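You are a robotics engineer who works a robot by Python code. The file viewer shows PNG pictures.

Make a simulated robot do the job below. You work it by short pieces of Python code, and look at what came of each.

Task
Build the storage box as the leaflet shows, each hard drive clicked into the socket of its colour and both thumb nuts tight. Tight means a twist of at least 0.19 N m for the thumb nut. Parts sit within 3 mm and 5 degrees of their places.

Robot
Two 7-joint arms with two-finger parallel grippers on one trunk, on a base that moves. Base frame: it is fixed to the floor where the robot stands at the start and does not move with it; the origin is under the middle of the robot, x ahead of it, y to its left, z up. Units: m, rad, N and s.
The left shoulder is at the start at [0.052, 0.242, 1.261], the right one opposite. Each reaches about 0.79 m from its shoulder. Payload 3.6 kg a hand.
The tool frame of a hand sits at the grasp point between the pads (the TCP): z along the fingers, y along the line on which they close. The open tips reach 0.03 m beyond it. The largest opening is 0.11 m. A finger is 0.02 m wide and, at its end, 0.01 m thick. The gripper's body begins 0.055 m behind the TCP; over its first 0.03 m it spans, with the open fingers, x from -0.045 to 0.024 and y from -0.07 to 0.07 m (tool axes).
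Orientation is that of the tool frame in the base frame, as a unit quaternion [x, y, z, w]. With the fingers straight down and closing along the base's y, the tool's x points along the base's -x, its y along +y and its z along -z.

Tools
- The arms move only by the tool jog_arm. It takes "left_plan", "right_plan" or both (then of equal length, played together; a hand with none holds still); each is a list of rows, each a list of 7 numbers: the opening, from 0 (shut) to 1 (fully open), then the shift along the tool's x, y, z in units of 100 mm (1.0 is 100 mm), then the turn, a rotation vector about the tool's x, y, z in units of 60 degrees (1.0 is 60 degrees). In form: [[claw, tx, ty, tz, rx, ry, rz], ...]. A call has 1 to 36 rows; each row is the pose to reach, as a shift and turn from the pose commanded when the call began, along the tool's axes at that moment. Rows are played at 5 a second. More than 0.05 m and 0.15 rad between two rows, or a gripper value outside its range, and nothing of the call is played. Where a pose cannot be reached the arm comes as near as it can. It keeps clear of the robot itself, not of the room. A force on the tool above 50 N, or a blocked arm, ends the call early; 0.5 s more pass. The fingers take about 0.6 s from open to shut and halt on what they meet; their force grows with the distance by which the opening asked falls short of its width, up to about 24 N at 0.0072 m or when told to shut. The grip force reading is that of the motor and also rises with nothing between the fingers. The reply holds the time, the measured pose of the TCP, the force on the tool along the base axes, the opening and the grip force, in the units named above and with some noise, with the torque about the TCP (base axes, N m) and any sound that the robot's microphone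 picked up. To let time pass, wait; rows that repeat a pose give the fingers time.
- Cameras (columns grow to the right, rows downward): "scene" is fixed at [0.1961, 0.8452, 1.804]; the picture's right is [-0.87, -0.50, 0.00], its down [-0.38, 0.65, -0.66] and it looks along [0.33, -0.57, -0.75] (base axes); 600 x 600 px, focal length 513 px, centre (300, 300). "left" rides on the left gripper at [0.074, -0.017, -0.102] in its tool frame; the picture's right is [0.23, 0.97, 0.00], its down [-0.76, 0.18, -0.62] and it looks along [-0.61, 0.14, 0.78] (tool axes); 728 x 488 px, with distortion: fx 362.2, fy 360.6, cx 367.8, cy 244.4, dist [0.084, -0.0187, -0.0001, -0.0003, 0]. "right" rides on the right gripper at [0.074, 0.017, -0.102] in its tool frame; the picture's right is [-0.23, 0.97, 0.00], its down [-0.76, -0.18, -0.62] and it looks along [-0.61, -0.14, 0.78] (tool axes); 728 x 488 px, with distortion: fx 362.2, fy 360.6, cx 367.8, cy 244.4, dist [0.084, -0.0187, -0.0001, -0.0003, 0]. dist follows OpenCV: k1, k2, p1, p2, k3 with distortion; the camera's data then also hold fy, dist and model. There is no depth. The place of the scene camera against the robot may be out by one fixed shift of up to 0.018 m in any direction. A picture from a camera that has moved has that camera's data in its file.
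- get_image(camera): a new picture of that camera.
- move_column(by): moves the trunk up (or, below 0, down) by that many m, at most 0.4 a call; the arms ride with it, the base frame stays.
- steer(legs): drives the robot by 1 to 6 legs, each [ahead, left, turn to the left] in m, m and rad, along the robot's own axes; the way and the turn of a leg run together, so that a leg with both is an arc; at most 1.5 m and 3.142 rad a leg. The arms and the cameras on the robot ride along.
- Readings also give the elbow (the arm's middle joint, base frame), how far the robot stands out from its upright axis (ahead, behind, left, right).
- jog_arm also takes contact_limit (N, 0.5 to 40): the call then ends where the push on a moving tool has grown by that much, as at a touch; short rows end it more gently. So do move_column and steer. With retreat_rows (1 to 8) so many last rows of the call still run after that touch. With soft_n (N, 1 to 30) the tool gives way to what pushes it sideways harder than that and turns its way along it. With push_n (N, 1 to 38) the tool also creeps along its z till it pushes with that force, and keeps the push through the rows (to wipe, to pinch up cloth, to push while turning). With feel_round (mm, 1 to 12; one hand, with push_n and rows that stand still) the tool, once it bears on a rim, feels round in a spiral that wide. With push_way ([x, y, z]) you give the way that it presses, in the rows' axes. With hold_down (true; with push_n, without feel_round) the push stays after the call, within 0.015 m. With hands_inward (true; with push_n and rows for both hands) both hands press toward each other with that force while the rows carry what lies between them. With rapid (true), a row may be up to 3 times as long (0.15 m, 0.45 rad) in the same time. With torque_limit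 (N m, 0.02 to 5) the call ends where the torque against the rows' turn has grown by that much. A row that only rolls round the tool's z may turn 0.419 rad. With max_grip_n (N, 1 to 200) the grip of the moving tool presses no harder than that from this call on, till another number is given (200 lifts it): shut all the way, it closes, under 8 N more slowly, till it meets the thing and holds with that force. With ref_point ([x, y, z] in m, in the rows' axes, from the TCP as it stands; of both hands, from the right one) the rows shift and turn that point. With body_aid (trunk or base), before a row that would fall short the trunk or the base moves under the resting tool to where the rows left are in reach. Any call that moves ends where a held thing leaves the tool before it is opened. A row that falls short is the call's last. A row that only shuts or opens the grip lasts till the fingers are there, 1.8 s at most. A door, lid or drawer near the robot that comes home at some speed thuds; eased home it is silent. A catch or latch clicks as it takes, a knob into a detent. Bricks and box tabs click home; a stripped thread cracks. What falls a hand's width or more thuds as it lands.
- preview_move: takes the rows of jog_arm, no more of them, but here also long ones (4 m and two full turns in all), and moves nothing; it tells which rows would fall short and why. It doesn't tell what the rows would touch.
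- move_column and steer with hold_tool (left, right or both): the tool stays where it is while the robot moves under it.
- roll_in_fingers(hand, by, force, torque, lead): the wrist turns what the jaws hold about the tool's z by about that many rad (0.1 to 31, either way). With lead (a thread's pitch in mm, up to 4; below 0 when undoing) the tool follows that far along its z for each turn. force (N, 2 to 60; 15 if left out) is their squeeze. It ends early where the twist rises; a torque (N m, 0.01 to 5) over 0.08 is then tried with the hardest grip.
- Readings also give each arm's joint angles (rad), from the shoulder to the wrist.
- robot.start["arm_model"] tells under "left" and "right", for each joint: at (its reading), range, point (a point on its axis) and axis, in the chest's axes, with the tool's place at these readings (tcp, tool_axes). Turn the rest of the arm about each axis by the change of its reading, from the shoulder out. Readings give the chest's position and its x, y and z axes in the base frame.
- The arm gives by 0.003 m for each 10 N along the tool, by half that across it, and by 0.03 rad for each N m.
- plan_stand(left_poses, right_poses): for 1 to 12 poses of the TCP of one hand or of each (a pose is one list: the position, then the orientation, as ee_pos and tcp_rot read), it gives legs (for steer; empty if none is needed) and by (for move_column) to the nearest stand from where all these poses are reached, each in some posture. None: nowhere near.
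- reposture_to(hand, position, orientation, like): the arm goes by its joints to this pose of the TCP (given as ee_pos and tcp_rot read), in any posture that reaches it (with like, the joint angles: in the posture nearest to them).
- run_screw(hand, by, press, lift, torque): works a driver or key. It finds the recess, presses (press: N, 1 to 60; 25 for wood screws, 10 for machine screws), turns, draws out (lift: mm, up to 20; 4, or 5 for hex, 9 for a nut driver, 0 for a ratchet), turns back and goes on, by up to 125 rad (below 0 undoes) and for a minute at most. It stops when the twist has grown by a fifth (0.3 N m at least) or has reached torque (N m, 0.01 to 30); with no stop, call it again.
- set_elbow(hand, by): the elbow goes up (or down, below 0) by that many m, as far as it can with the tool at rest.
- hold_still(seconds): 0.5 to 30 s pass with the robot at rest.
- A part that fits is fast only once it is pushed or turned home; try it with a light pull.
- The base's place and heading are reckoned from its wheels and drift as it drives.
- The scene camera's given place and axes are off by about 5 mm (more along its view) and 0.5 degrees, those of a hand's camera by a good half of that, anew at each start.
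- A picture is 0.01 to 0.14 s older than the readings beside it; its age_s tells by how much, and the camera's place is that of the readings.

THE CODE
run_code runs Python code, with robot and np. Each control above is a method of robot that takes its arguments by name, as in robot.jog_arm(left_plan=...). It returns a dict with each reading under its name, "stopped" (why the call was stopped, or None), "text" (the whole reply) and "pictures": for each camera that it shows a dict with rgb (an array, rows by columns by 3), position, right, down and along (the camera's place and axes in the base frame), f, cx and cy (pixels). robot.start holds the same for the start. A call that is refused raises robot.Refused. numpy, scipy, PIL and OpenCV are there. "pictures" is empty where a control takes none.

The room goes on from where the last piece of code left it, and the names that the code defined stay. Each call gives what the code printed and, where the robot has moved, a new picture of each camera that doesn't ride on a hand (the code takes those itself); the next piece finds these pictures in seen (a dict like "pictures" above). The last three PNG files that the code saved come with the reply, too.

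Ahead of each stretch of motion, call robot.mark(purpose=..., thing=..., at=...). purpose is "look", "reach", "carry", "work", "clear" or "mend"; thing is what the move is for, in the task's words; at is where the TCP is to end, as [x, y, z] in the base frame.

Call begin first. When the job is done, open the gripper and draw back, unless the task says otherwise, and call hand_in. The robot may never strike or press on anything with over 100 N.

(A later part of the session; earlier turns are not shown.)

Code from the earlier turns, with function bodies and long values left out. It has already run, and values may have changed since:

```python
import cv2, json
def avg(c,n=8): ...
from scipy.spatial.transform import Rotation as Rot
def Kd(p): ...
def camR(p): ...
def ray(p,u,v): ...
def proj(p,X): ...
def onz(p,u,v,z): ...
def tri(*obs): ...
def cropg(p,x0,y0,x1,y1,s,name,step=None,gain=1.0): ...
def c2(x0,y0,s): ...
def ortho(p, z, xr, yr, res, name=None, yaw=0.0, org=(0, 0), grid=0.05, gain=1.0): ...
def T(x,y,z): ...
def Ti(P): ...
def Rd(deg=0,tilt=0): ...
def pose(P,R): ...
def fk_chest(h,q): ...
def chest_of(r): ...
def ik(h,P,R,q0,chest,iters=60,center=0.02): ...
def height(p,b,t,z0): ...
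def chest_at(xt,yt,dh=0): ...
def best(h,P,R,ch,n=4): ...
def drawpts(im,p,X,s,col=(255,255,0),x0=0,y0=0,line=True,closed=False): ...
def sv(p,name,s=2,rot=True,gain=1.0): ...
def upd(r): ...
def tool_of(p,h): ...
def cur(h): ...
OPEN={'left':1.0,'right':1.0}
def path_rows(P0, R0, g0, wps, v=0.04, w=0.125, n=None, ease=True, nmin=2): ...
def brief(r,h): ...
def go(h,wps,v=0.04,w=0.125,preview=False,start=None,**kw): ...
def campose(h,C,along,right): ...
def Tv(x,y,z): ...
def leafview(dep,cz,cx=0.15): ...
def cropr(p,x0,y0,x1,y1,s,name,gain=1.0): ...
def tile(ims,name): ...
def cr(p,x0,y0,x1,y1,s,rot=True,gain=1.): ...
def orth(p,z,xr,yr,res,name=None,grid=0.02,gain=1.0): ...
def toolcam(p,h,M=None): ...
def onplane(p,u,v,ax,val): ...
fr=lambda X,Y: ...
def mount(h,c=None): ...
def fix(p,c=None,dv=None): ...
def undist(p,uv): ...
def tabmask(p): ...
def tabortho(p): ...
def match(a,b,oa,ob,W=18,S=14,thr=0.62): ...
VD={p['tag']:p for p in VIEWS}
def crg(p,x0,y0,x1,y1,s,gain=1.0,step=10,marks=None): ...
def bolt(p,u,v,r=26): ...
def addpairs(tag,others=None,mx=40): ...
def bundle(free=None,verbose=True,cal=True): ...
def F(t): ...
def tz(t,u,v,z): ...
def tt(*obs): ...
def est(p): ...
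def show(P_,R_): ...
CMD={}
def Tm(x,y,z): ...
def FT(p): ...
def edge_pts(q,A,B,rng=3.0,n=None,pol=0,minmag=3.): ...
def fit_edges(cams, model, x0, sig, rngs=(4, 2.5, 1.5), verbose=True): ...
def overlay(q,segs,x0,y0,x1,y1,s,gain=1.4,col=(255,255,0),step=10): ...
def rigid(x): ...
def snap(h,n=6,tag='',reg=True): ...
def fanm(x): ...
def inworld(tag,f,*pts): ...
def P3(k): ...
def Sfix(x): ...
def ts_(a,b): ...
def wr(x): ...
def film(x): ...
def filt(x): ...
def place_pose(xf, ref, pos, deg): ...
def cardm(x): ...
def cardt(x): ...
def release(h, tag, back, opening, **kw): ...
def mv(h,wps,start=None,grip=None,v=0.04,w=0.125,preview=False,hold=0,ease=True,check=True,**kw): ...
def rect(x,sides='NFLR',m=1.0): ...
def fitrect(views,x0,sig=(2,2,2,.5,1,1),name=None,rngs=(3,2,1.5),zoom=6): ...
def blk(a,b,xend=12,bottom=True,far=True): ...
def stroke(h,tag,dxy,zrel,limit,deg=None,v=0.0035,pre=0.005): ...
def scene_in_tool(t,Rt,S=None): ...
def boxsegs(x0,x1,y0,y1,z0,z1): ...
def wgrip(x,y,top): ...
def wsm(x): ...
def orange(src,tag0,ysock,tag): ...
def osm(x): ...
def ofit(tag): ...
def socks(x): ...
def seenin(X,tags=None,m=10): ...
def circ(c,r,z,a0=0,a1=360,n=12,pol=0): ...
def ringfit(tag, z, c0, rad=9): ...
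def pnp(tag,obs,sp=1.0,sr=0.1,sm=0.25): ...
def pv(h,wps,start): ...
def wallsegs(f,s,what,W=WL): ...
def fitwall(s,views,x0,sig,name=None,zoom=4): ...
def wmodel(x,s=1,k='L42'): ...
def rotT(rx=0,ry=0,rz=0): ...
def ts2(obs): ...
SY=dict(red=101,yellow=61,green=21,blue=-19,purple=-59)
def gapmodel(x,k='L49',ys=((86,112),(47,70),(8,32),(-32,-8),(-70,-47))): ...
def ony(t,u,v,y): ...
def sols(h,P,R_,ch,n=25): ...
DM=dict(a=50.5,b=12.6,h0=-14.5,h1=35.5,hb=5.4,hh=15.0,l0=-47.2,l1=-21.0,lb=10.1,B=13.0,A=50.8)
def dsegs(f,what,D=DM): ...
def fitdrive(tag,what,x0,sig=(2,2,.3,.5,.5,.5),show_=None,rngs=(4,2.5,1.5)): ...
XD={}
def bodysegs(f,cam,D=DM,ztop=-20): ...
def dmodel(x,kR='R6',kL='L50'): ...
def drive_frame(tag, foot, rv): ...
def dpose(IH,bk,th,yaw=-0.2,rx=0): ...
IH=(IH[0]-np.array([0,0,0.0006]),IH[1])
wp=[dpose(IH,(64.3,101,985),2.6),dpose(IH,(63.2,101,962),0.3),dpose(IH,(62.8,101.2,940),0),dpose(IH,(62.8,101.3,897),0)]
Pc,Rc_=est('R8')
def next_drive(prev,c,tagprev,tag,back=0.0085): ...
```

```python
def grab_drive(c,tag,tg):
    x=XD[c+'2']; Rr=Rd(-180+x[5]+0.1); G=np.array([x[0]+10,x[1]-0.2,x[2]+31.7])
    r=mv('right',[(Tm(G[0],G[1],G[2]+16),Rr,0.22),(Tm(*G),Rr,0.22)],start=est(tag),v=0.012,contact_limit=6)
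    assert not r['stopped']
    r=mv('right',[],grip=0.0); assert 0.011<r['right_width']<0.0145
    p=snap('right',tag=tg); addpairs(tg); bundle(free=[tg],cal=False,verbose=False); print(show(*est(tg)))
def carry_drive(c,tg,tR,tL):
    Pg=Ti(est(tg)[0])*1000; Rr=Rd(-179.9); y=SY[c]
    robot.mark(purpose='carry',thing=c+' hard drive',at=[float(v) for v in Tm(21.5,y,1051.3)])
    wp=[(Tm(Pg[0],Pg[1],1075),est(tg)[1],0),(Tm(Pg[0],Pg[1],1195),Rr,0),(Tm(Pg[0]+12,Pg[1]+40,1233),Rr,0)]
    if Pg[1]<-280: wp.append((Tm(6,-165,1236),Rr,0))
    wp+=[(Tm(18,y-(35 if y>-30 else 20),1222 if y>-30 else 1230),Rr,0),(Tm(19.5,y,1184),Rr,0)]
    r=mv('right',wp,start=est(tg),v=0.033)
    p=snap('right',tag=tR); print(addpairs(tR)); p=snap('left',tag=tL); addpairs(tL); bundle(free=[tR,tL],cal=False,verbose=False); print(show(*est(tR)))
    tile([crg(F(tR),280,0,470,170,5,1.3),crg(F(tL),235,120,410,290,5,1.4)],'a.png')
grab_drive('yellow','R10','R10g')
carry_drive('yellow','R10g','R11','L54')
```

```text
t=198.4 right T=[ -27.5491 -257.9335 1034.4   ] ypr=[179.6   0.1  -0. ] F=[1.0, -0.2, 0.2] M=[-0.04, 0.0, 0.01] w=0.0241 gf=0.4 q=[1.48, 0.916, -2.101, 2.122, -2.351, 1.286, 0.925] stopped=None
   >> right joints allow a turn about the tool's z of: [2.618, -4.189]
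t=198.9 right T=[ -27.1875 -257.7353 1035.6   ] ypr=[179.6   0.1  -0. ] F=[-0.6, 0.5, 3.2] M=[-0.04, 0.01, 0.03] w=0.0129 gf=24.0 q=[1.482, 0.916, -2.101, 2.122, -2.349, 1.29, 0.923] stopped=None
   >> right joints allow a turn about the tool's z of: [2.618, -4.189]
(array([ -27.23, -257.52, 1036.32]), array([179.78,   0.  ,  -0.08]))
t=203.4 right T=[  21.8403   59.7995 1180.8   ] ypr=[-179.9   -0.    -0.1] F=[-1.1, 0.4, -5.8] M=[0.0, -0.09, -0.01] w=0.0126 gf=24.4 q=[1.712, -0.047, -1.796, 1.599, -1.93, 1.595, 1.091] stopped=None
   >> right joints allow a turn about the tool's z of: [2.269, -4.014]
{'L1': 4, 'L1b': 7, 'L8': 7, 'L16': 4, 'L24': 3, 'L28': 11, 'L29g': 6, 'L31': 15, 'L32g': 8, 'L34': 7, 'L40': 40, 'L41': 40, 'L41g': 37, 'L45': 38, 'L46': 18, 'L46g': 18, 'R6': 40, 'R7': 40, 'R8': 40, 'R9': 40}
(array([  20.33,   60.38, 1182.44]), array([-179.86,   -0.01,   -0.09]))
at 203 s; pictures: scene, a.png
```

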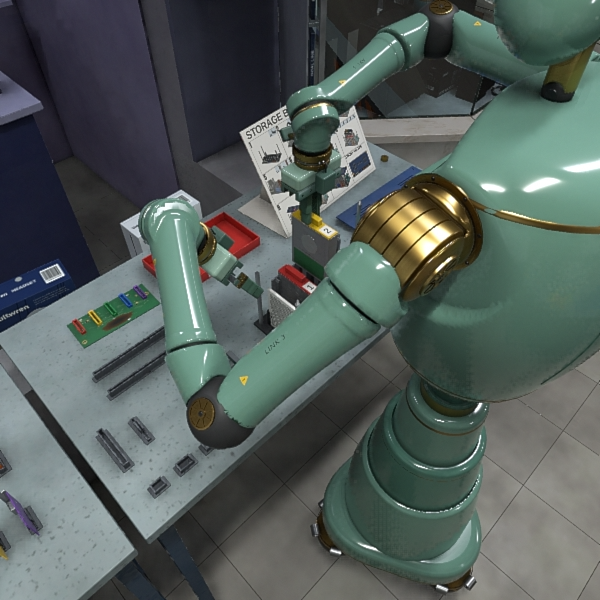

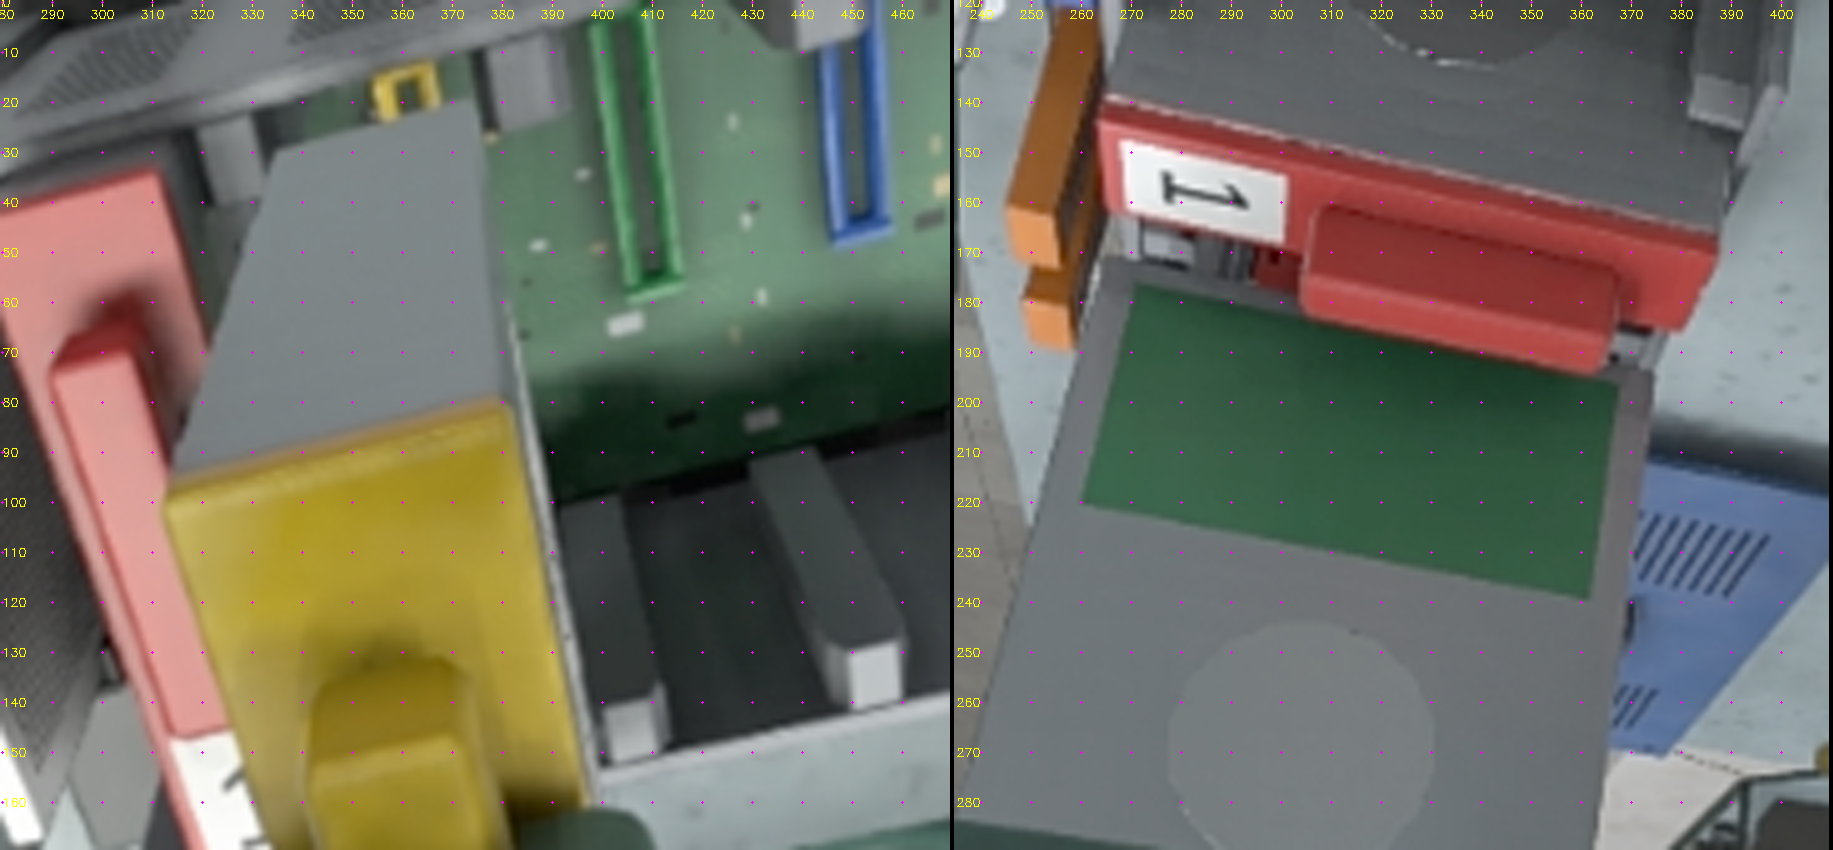

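```python
pc=[ony('L50',*uv,115.9) for uv in [(272,151),(381.8,175.7),(376.4,224),(260,201)]]; print(pc)
DM['Hb']=132.0; DM['pcb']=(pc[2][2]+pc[3][2])/2-1021.05
def bodysegs(f,cam,D=DM):
    A,B,Hb=D['A'],D['B'],D['Hb']
    if cam=='L': return [(f(A,B,-Hb+8),f(A,B,-Hb+45)),(f(-A,B,-Hb+8),f(-A,B,-Hb+45)),(f(A,B,-Hb+45),f(A,B,-Hb+80)),(f(-A,B,-Hb+45),f(-A,B,-Hb+80)),(f(-40,B+.3,-Hb+D['pcb']),f(40,B+.3,-Hb+D['pcb']))]
    return [(f(A,B,-8),f(A,B,-Hb+5)),(f(A,-B,-60),f(A,-B,-Hb+5)),(f(A,-B+2,-Hb),f(A,B-2,-Hb))]+dsegs(f,'cB hB hLb hRb',D)+[(f(25,D['b'],0),f(D['a']-2,D['b'],0)),(f(25,-D['b'],0),f(D['a']-2,-D['b'],0))]
def measure_drive(c,tR,tL):
    Pp,ypr=show(*est(tR)); y=SY[c]
    x=fit_edges({tR:F(tR),tL:F(tL)},lambda x:dmodel(x,tR,tL),[Pp[0]-10,Pp[1]+0.4,Pp[2]-31,0,-0.3,-0.2],[1.5,1,1,.5,.5,.4],(4,2.5,1.5))
    M=dmodel(x,tR,tL)
    foot=Ti(wr(x)(0,0,-DM['Hb']))*1000; print('foot',foot.round(2),'TCP-foot',(Pp-foot).round(2))
    ys=[(y-73,y-47),(y-33,y-7)] if y>0 else [(y-10,y+10)]
    wm=lambda g:{tR:[(Tm(g[0],y-33,996.7),Tm(g[0],y-24,996.7)),(Tm(g[0]-3.7,y-40,996.7),Tm(g[0]-3.7,y-22,996.7)),(Tm(g[1],y-11,996.7),Tm(g[1],y+11,996.7)),
                     (Tm(g[1]-1.5,g[2]+3.93,996.7),Tm(g[1]-9,g[2]+3.93,996.7)),(Tm(g[0]+1.5,g[3]+3.93,996.7),Tm(g[0]+9,g[3]+3.93,996.7)),(Tm(g[0]+1.5,g[3]-3.93,996.7),Tm(g[0]+9,g[3]-3.93,996.7))][:(6 if y>-50 else 3)]}
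    g=fit_edges({tR:F(tR)},wm,[-38.8,63,y-20.5,y-19.5],[1.5,1.5,1.5,1.5],(2.5,1.5))
    tile([overlay(F(tR),M[tR]+wm(g)[tR],285,0,440,170,5,1.3),overlay(F(tL),M[tL],230,140,410,310,5,1.3)],'a.png')
    return drive_frame(tR,foot,x[3:6])
IH=measure_drive('yellow','R11','L54'); print(IH[0]*1000)
```

```text
[array([ -30.6,  115.9, 1025.3]), array([  57.7,  115.9, 1025.9]), array([  57.9,  115.9, 1069.8]), array([ -30.2,  115.9, 1069.6])]
fit [   9.31   61.47 1150.86   -0.57   -0.42   -0.31] sd [0.07 0.13 0.17 0.08 0.04 0.24] 
  res [(16, -0.74), (6, 0.47), (11, 0.08), (10, -0.3), (7, 0.07), (9, 0.18), (3, 0.2), (20, -0.51), (3, -1.22), (11, 0.04), (11, 0.14), (10, 0.03), (13, 0.16), (25, 0.09)]
foot [  10.28   60.16 1018.87] TCP-foot [ 10.05   0.22 163.57]
fit [-39.05  63.21  41.72  41.5 ] sd [0.14 0.11 0.12 0.11] 
  res [(3, 0.28), (7, -0.38), (10, -0.02), (4, -0.01), (3, -0.03), (3, 0.16)]
[-10.0168   0.4449 163.5702]
at 203 s; pictures: a.png
```

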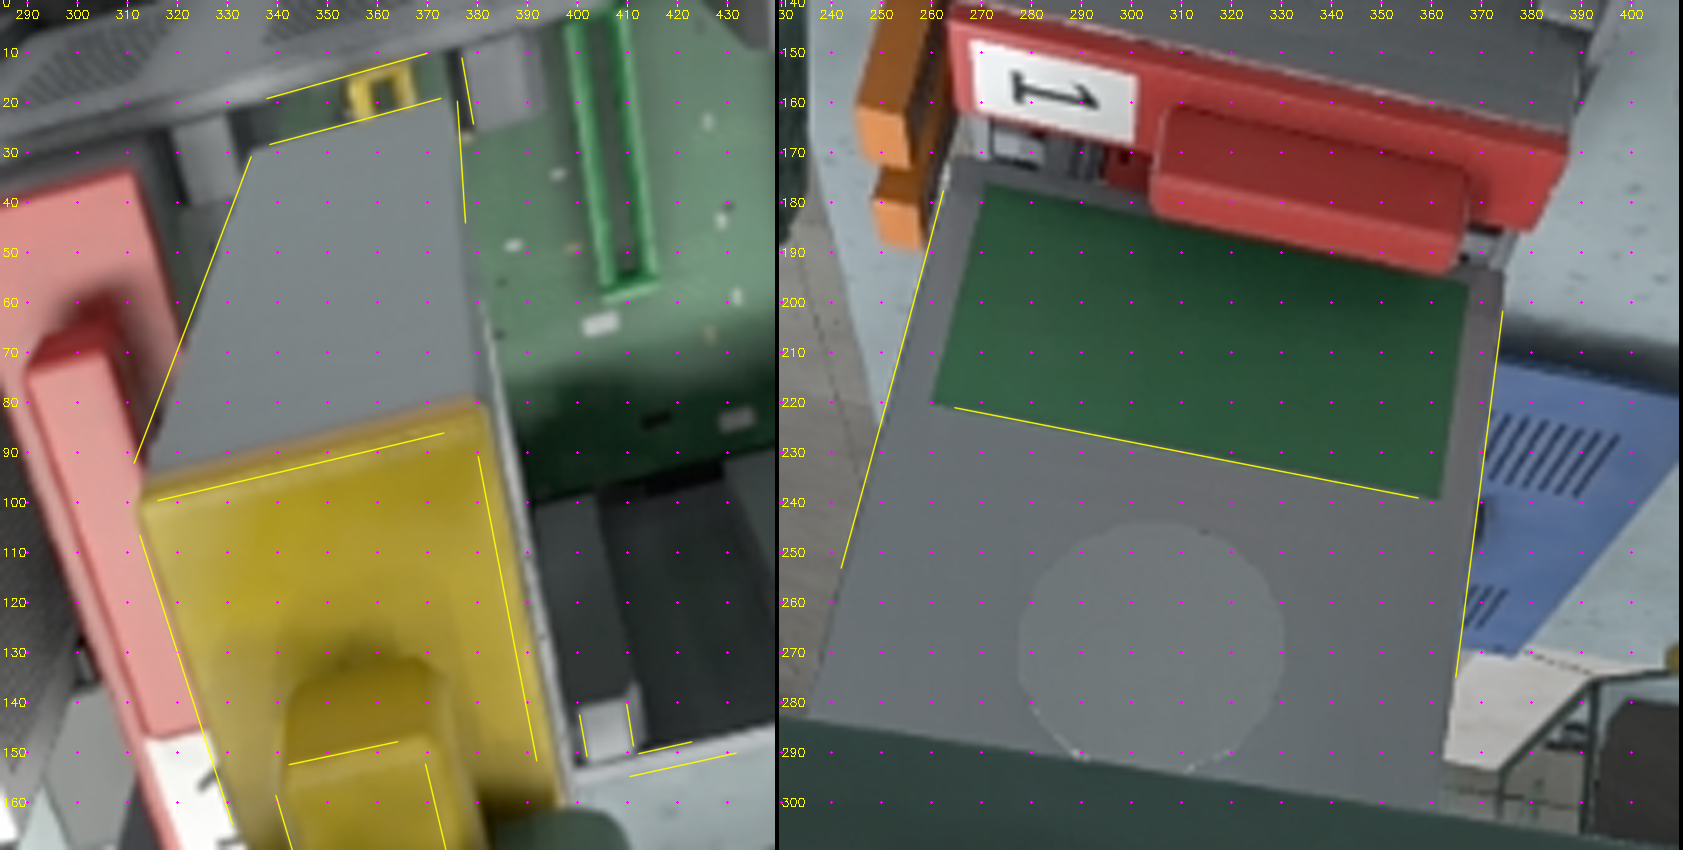

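```python
def rows_to_poses(P0,R0_,rows):
    return [(P0+R0_.apply(np.array(r[1:4])/10),R0_*Rot.from_rotvec(np.array(r[4:7])*np.radians(60)),r[0]) for r in rows]
def mvseg(h,segs,start,**kw):
    P0,R0_=start; cP,cR,cg=P0,R0_,OPEN[h]; poses=[]
    for wps,v,w in segs:
        poses+=rows_to_poses(cP,cR,path_rows(cP,cR,cg,wps,v,w,ease=False,nmin=1)); cP,cR,cg=poses[-1]
    rows=[[g,*map(float,R0_.inv().apply(P-P0)*10),*map(float,(R0_.inv()*Rk).as_rotvec()/np.radians(60))] for P,Rk,g in poses]
    tx=robot.preview_move(**{h+'_plan':rows})['text']
    if not tx.startswith('every row is in reach'): raise RuntimeError('not moved: '+tx)
    r=upd(robot.jog_arm(**{h+'_plan':rows},**kw)); OPEN[h]=rows[-1][0]; print(len(rows),'rows'); brief(r,h)
    CMD[h]=cur(h) if r['stopped'] else (cP,cR)
    return r
def insert_drive(c,IH,tR,t2,t3,y):
    robot.mark(purpose='work',thing=c+' hard drive',at=[float(v) for v in dpose(IH,(62.8,y,888),0)[0]])
    segs=[([dpose(IH,(59.3,y,1003),3.5),dpose(IH,(59.3,y,993.0),3.5)],0.0049,0.02),
          ([dpose(IH,(65.2,y,992.7),3.5)],0.003,0.02),
          ([dpose(IH,(64.6,y,985),2.6),dpose(IH,(63.2,y,962),0.3),dpose(IH,(62.8,y,940),0),dpose(IH,(62.8,y,897),0)],0.0049,0.02)]
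    r=mvseg('right',segs,est(tR),contact_limit=10)
    p=snap('right',tag=t2); addpairs(t2); bundle(free=[t2],cal=False,verbose=False); print(show(*est(t2)),show(*segs[-1][0][-1][:2]))
    if r['stopped']:
        tile([crg(F(t2),280,0,470,170,5,1.3),crg(avg('left',4),235,120,410,290,5,1.4)],'a.png'); return
    Pc,Rc_=est(t2)
    r=mv('right',[(Pc-[0,0,0.0175],Rc_,0)],start=(Pc,Rc_),v=0.003,contact_limit=28)
    p=snap('right',tag=t3); addpairs(t3); bundle(free=[t3],cal=False,verbose=False); print(show(*est(t3)))
    tile([crg(F(t3),200,0,470,230,3,1.3),crg(avg('left',4),235,120,410,290,4,1.4)],'a.png')
IH=drive_frame('R11',(10.28,60.16,1019.3),(-0.35,-0.42,-0.2))
insert_drive('yellow',IH,'R11','R12','R13',61.2)
```

```text
29 rows
t=209.7 right T=[  22.1051   59.9724 1057.    ] ypr=[-179.9   -0.4   -0.3] F=[0.2, 0.4, -4.4] M=[0.0, -0.07, 0.01] w=0.0126 gf=24.2 q=[1.471, -0.094, -1.944, 1.456, -2.053, 1.412, 1.129] stopped=None
   >> right joints allow a turn about the tool's z of: [2.269, -4.189]
(array([  22.64,   60.23, 1059.35]), array([-179.85,   -0.52,   -0.34])) (array([  23.29,   60.6 , 1060.06]), array([-179.86,   -0.43,   -0.44]))
t=211.5 right T=[  23.5876   61.8087 1050.    ] ypr=[-179.9   -0.5   -0.2] F=[1.9, -0.2, 15.2] M=[-0.14, 0.14, 0.0] w=0.0126 gf=24.1 q=[1.454, -0.105, -1.953, 1.431, -2.059, 1.403, 1.126] stopped=None
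   >> right joints allow a turn about the tool's z of: [2.269, -4.189] | heard: snap
(array([  23.13,   60.79, 1051.17]), array([-179.87,   -0.44,   -0.24]))
at 212 s; pictures: scene, a.png
```

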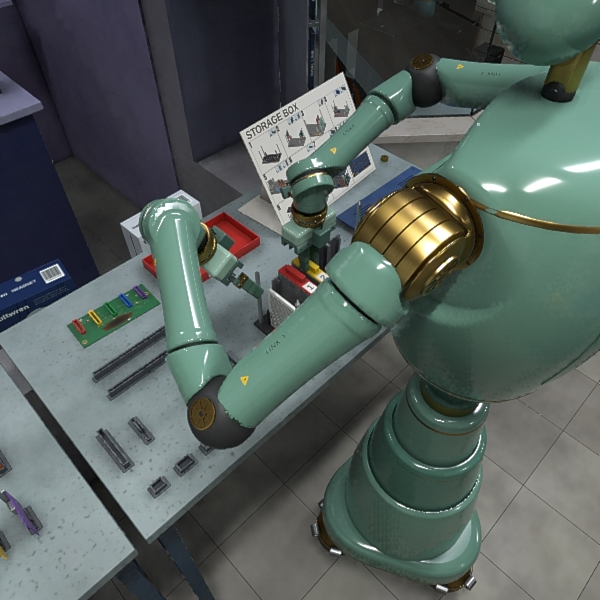

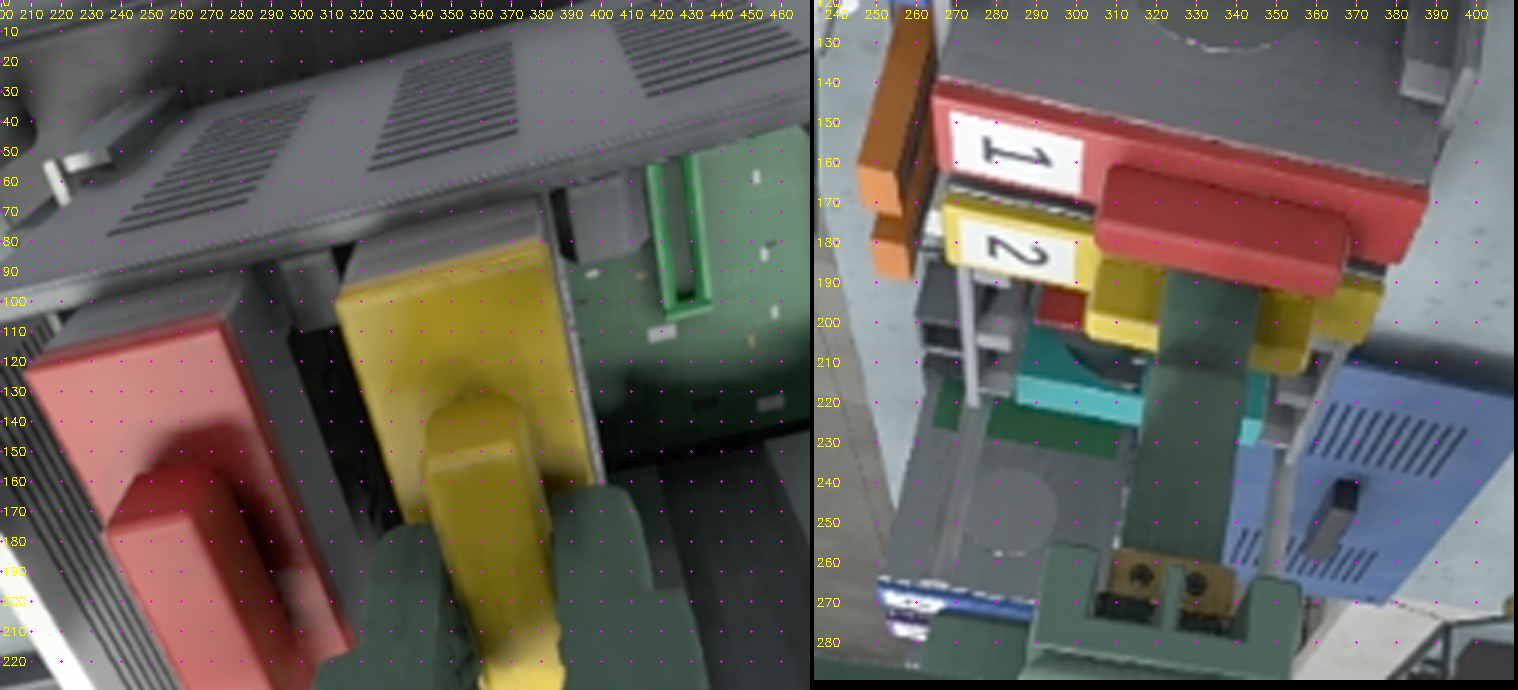

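```python
next_drive('yellow','green','R13','R14',back=0.0075)
```

```text
t=212.2 right T=[  23.4482   59.1875 1049.    ] ypr=[-179.8   -0.3   -0.3] F=[0.3, 0.7, 0.1] M=[0.05, 0.01, 0.02] w=0.0236 gf=0.1 q=[1.454, -0.101, -1.955, 1.44, -2.061, 1.401, 1.131] stopped=None
   >> right joints allow a turn about the tool's z of: [2.269, -4.189]
t=216.2 right T=[ -32.2625 -479.1712 1064.3   ] ypr=[179.4   0.2   0.1] F=[0.2, -0.2, -0.3] M=[0.03, -0.04, -0.02] w=0.0236 gf=0.0 q=[1.728, 1.464, -2.204, 1.911, -2.098, 1.288, 0.084] stopped=None
   >> right joints allow a turn about the tool's z of: [2.793, -2.967]
{'R2': 16, 'R3': 14, 'R4': 11, 'R4g': 11, 'R5': 15}
(array([ -33.53, -480.01, 1066.38]), array([179.39,   0.18,   0.08]))
fit [ -39.05 -479.73 1005.03   -0.52   -0.4    -0.96] sd [0.13 0.06 0.26 0.24 0.14 0.1 ] 
  res [(11, -0.81), (11, -0.11), (12, 0.88), (25, -0.17), (6, 0.02), (5, 0.75), (14, 0.24), (19, -0.62), (10, 0.25), (5, -0.09)]
at 216 s; pictures: scene, a.png
```

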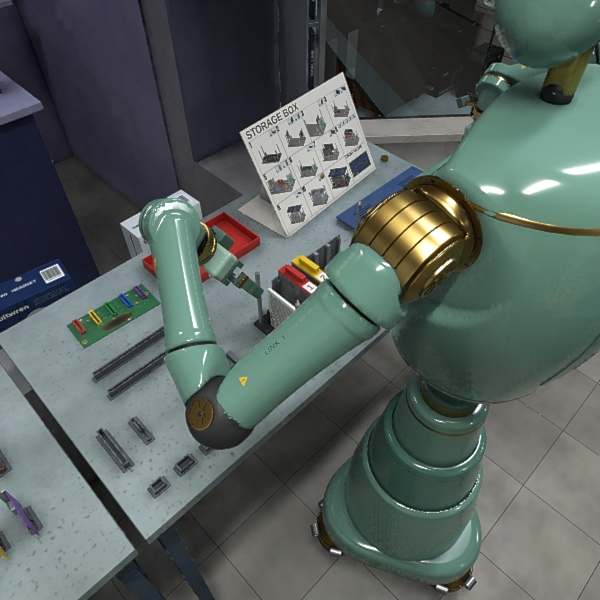

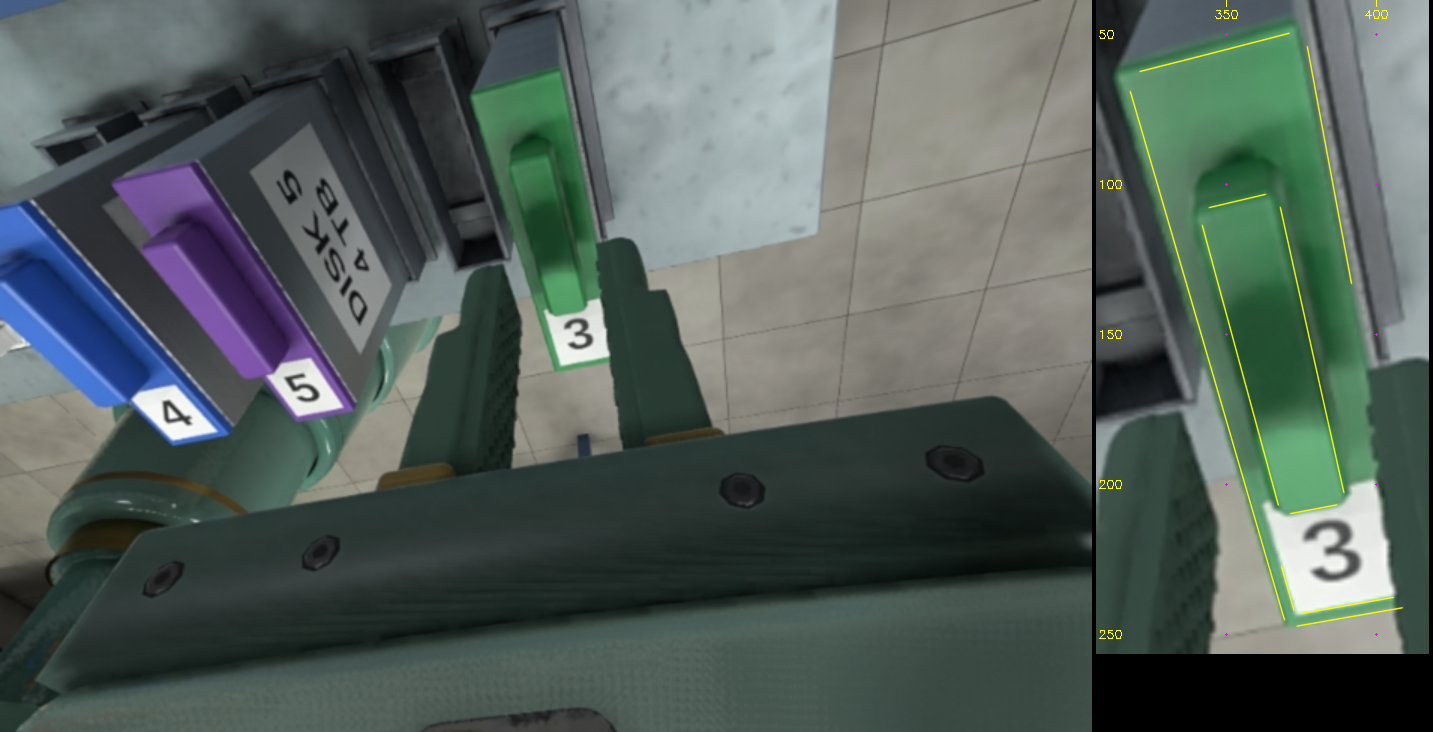

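```python
XD['green2'][5]=-0.6
grab_drive('green','R14','R14g')
carry_drive('green','R14g','R15','L55')
IH=measure_drive('green','R15','L55'); print(IH[0]*1000)
```

```text
t=217.9 right T=[ -26.378  -478.3511 1034.2   ] ypr=[179.3  -0.1  -0.2] F=[0.1, -0.6, 0.6] M=[0.0, -0.03, 0.02] w=0.0237 gf=0.1 q=[1.639, 1.386, -2.213, 1.829, -2.046, 1.162, 0.127] stopped=None
   >> right joints allow a turn about the tool's z of: [2.793, -3.142]
t=218.7 right T=[ -26.2607 -478.0102 1034.7   ] ypr=[179.5  -0.4  -0.2] F=[-0.9, 0.1, 1.6] M=[-0.04, -0.02, 0.08] w=0.0127 gf=24.2 q=[1.639, 1.386, -2.213, 1.831, -2.051, 1.166, 0.127] stopped=None
   >> right joints allow a turn about the tool's z of: [2.793, -3.142]
(array([ -26.51, -479.02, 1036.57]), array([179.53,  -0.24,  -0.07]))
t=224.3 right T=[  18.1712   20.5849 1181.    ] ypr=[-179.9    0.5   -0.1] F=[0.0, 0.1, -6.6] M=[-0.03, -0.02, -0.04] w=0.0127 gf=24.2 q=[1.644, 0.096, -1.71, 1.745, -2.077, 1.716, 1.07] stopped=None
   >> right joints allow a turn about the tool's z of: [2.443, -4.189]
{'L1b': 3, 'L8': 8, 'L16': 3, 'L28': 6, 'L31': 7, 'L34': 3, 'L40': 37, 'L41': 34, 'L41g': 31, 'L45': 28, 'L46': 13, 'L46g': 13, 'R6': 40, 'R7': 40, 'R8': 40, 'R9': 40, 'R11': 40, 'R12': 30, 'R13': 25}
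(array([  15.83,   20.95, 1182.64]), array([-179.96,    0.38,   -0.1 ]))
fit [   6.08   21.27 1151.13   -0.31   -1.21   -0.19] sd [0.07 0.15 0.2  0.08 0.04 0.25] 
  res [(14, -0.24), (7, 0.01), (11, -0.04), (19, -0.02), (7, 0.1), (3, 0.56), (8, -0.37), (20, 0.95), (2, -0.23), (8, 0.07), (10, -0.02), (8, 0.36), (12, -0.09), (25, 0.31)]
foot [   8.88   20.56 1019.17] TCP-foot [  6.95   0.39 163.47]
fit [-39.25  62.53   1.15   0.93] sd [0.14 0.11 0.12 0.1 ] 
  res [(3, 0.29), (7, -0.35), (10, -0.03), (4, -0.01), (3, -0.12), (3, 0.06)]
[ -8.0245   0.6748 163.4197]
at 224 s; pictures: scene, a.png
```

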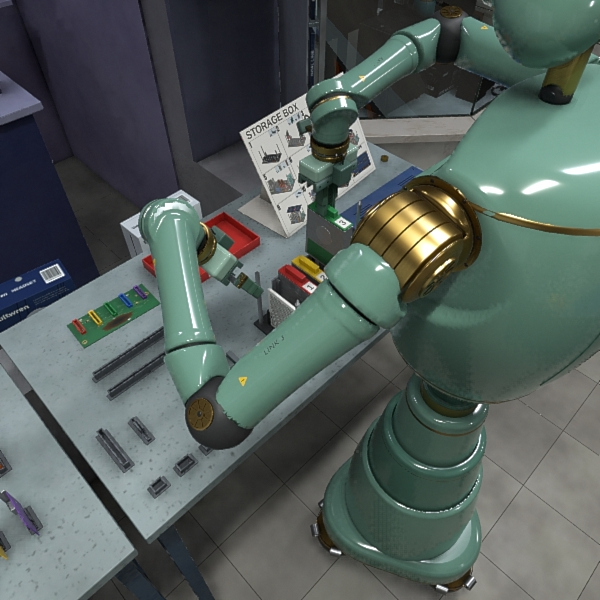

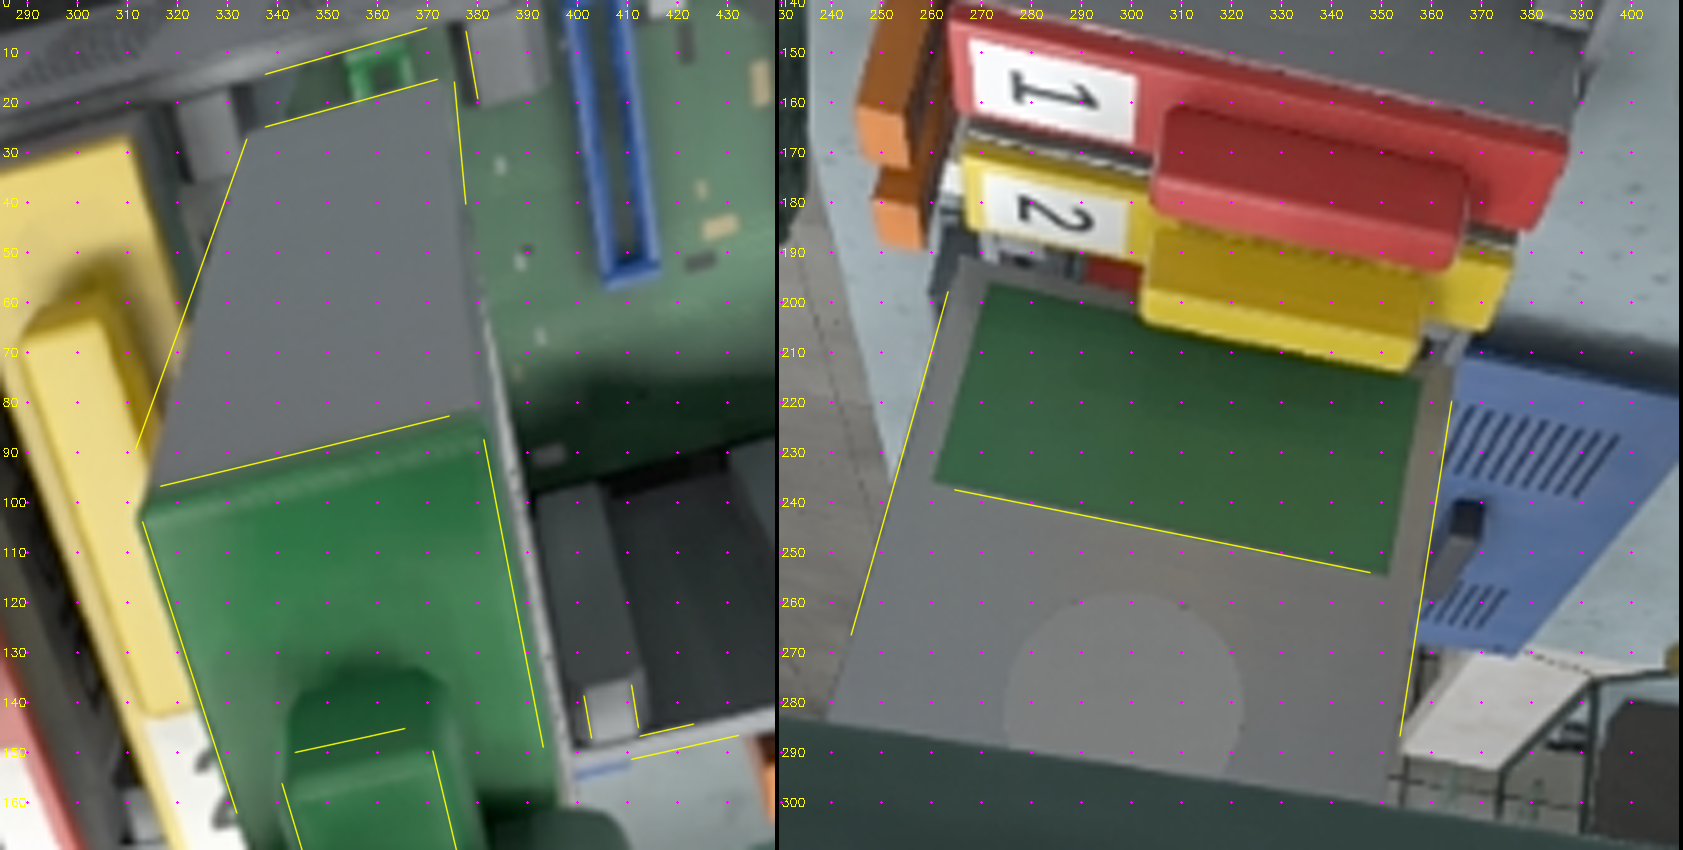

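```python
tR,tL='R15','L55'
x=fit_edges({tR:F(tR),tL:F(tL)},lambda x:dmodel(x,tR,tL),[4.2,21.27,1151.1,-0.3,-2.0,-0.2],[1.5,1,1,.5,1.0,.4],(2,1.5))
M=dmodel(x,tR,tL); foot=Ti(wr(x)(0,0,-DM['Hb']))*1000; print(foot)
tile([overlay(F(tR),M[tR],285,0,440,170,5,1.3),overlay(F(tL),M[tL],230,140,410,310,5,1.3)],'a.png')
tile([crg(F(t),295,0,440,300,3,1.3) for t in ('R14g','R15','R10g','R11')],'b.png')
xl=fit_edges({tL:F(tL)},lambda x:{tL:dmodel(x,tR,tL)[tL]},x,[3,.1,2,.1,2,.1],(2,1.5)); print(Ti(wr(xl)(0,0,-DM['Hb']))*1000)
```

```text
fit [   4.66   21.41 1151.28   -0.22   -1.94   -0.49] sd [0.07 0.13 0.2  0.08 0.05 0.22] 
  res [(21, -0.34), (7, 0.06), (11, 0.18), (18, -0.09), (7, 0.06), (1, 0.29), (9, -0.52), (20, 0.69), (1, -0.12), (9, 0.09), (10, 0.23), (4, 0.09), (6, 0.09), (25, 0.38)]
[   9.1307   20.8771 1019.3535]
fit [   5.64   21.42 1150.93   -0.22   -1.5    -0.49] sd [0.52 0.1  0.19 0.1  0.31 0.1 ] 
  res [(9, 0.11), (10, -0.01), (10, 0.92), (12, -0.04), (25, 0.01)]
[   9.1001   20.9006 1018.979 ]
at 224 s; pictures: a.png, b.png
```

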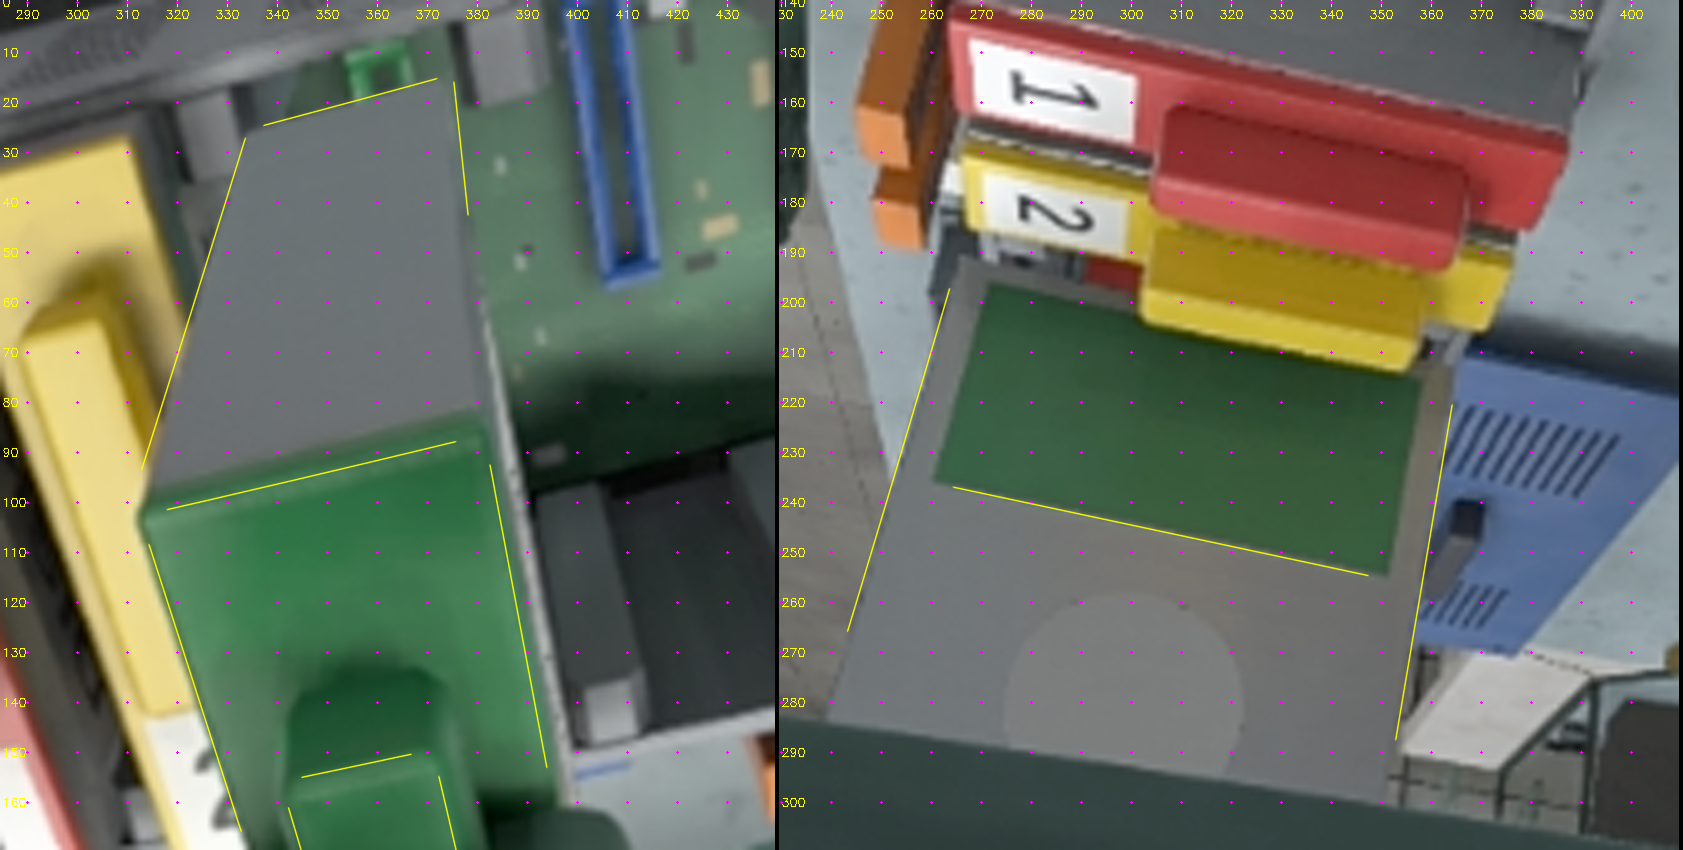

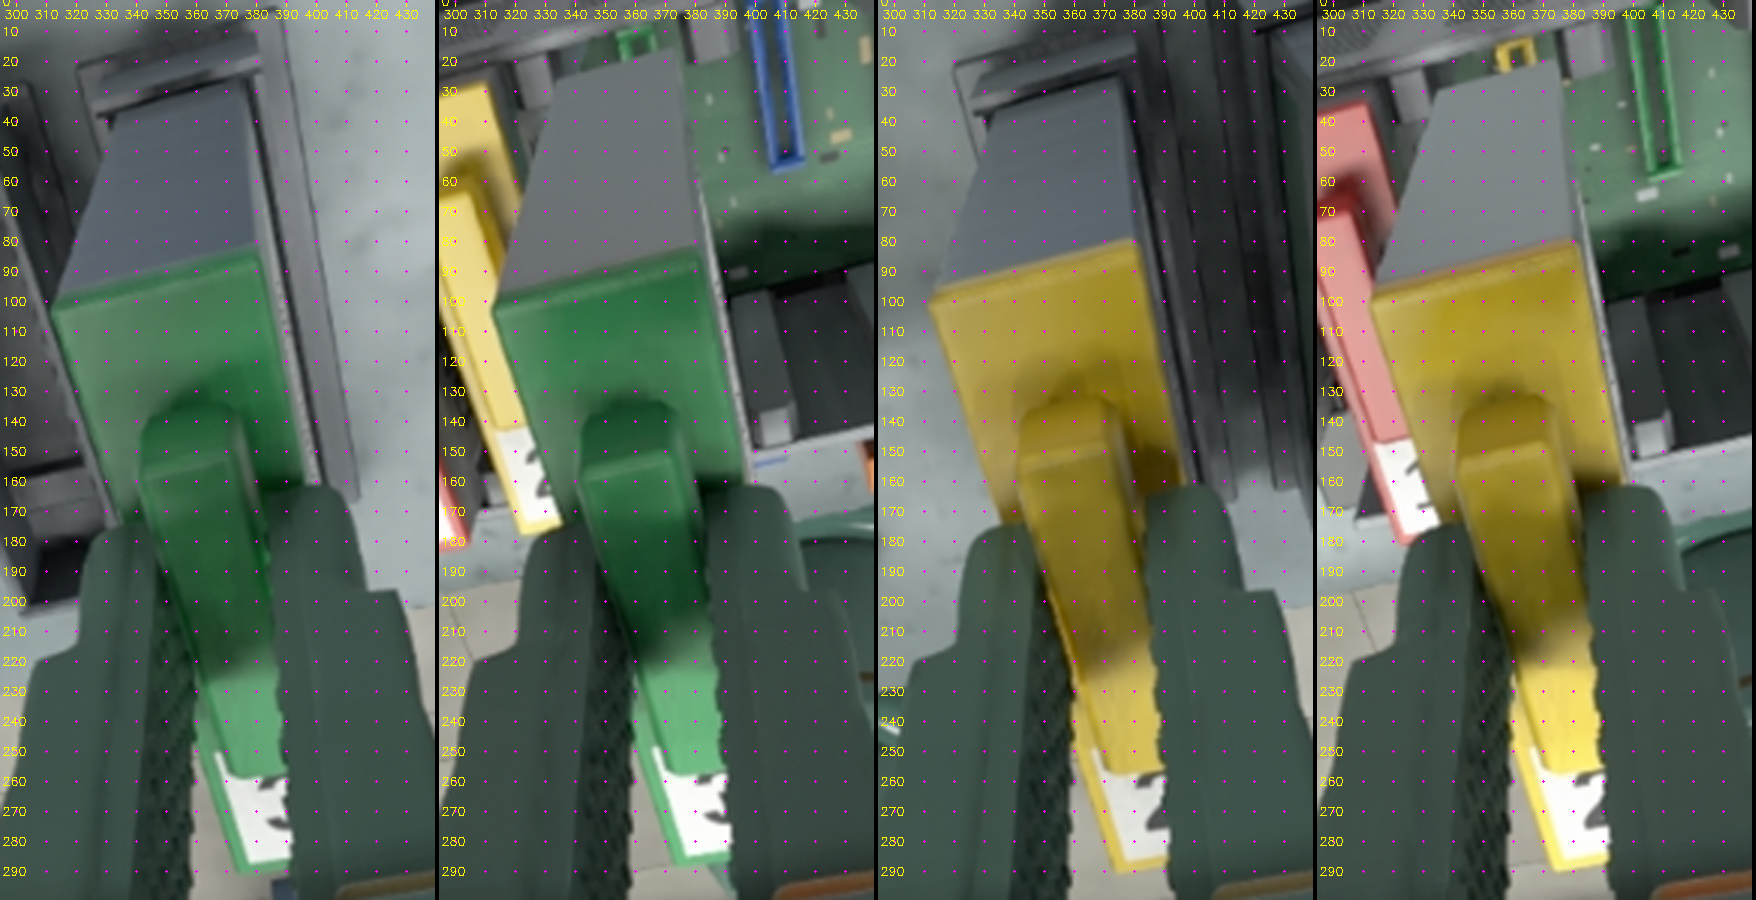

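```python
def insert_drive(c,IH,tR,t2,t3,y,x1=58.5):
    robot.mark(purpose='work',thing=c+' hard drive',at=[float(v) for v in dpose(IH,(62.8,y,888),0)[0]])
    segs=[([dpose(IH,(x1,y,1003),3.5),dpose(IH,(x1,y,993.0),3.5)],0.0049,0.02),
          ([dpose(IH,(65.2,y,992.7),3.5)],0.003,0.02),
          ([dpose(IH,(64.6,y,985),2.6),dpose(IH,(63.2,y,962),0.3),dpose(IH,(62.8,y,940),0),dpose(IH,(62.8,y,897),0)],0.0049,0.02)]
    r=mvseg('right',segs,est(tR),contact_limit=10)
    p=snap('right',tag=t2); addpairs(t2); bundle(free=[t2],cal=False,verbose=False); print(show(*est(t2)),show(*segs[-1][0][-1][:2]))
    if r['stopped']:
        tile([crg(F(t2),280,0,470,170,5,1.3),crg(avg('left',4),235,120,410,290,5,1.4)],'a.png'); return
    Pc,Rc_=est(t2)
    r=mv('right',[(Pc-[0,0,0.0175],Rc_,0)],start=(Pc,Rc_),v=0.003,contact_limit=28)
    p=snap('right',tag=t3); addpairs(t3); bundle(free=[t3],cal=False,verbose=False); print(show(*est(t3)))
    tile([crg(F(t3),200,0,470,230,3,1.3),crg(avg('left',4),235,120,410,290,4,1.4)],'a.png')
IH=drive_frame('R15',(9.1,20.85,1019.5),(-0.22,-1.75,-0.3))
insert_drive('green',IH,'R15','R16','R17',21.1)
```

```text
31 rows
t=231.2 right T=[  25.4496   20.4266 1058.5   ] ypr=[-179.9   -2.    -0.1] F=[0.0, 0.2, -6.4] M=[-0.02, -0.05, 0.01] w=0.0127 gf=23.7 q=[1.408, 0.056, -1.848, 1.564, -2.176, 1.531, 1.052] stopped=None
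   >> right joints allow a turn about the tool's z of: [2.269, -4.189]
(array([  25.23,   19.67, 1059.59]), array([-179.86,   -1.97,   -0.11])) (array([  23.76,   20.76, 1059.85]), array([-179.86,   -1.37,   -0.32]))
t=232.8 right T=[  24.0605   20.9927 1050.2   ] ypr=[-179.9   -1.9   -0.1] F=[-1.7, -1.3, 14.9] M=[-0.08, -0.02, 0.0] w=0.0127 gf=24.4 q=[1.391, 0.047, -1.857, 1.543, -2.183, 1.517, 1.049] stopped=None
   >> right joints allow a turn about the tool's z of: [2.269, -4.189] | heard: snap
(array([  23.96,   20.55, 1051.41]), array([-179.93,   -1.81,   -0.14]))
at 233 s; pictures: scene, a.png
```

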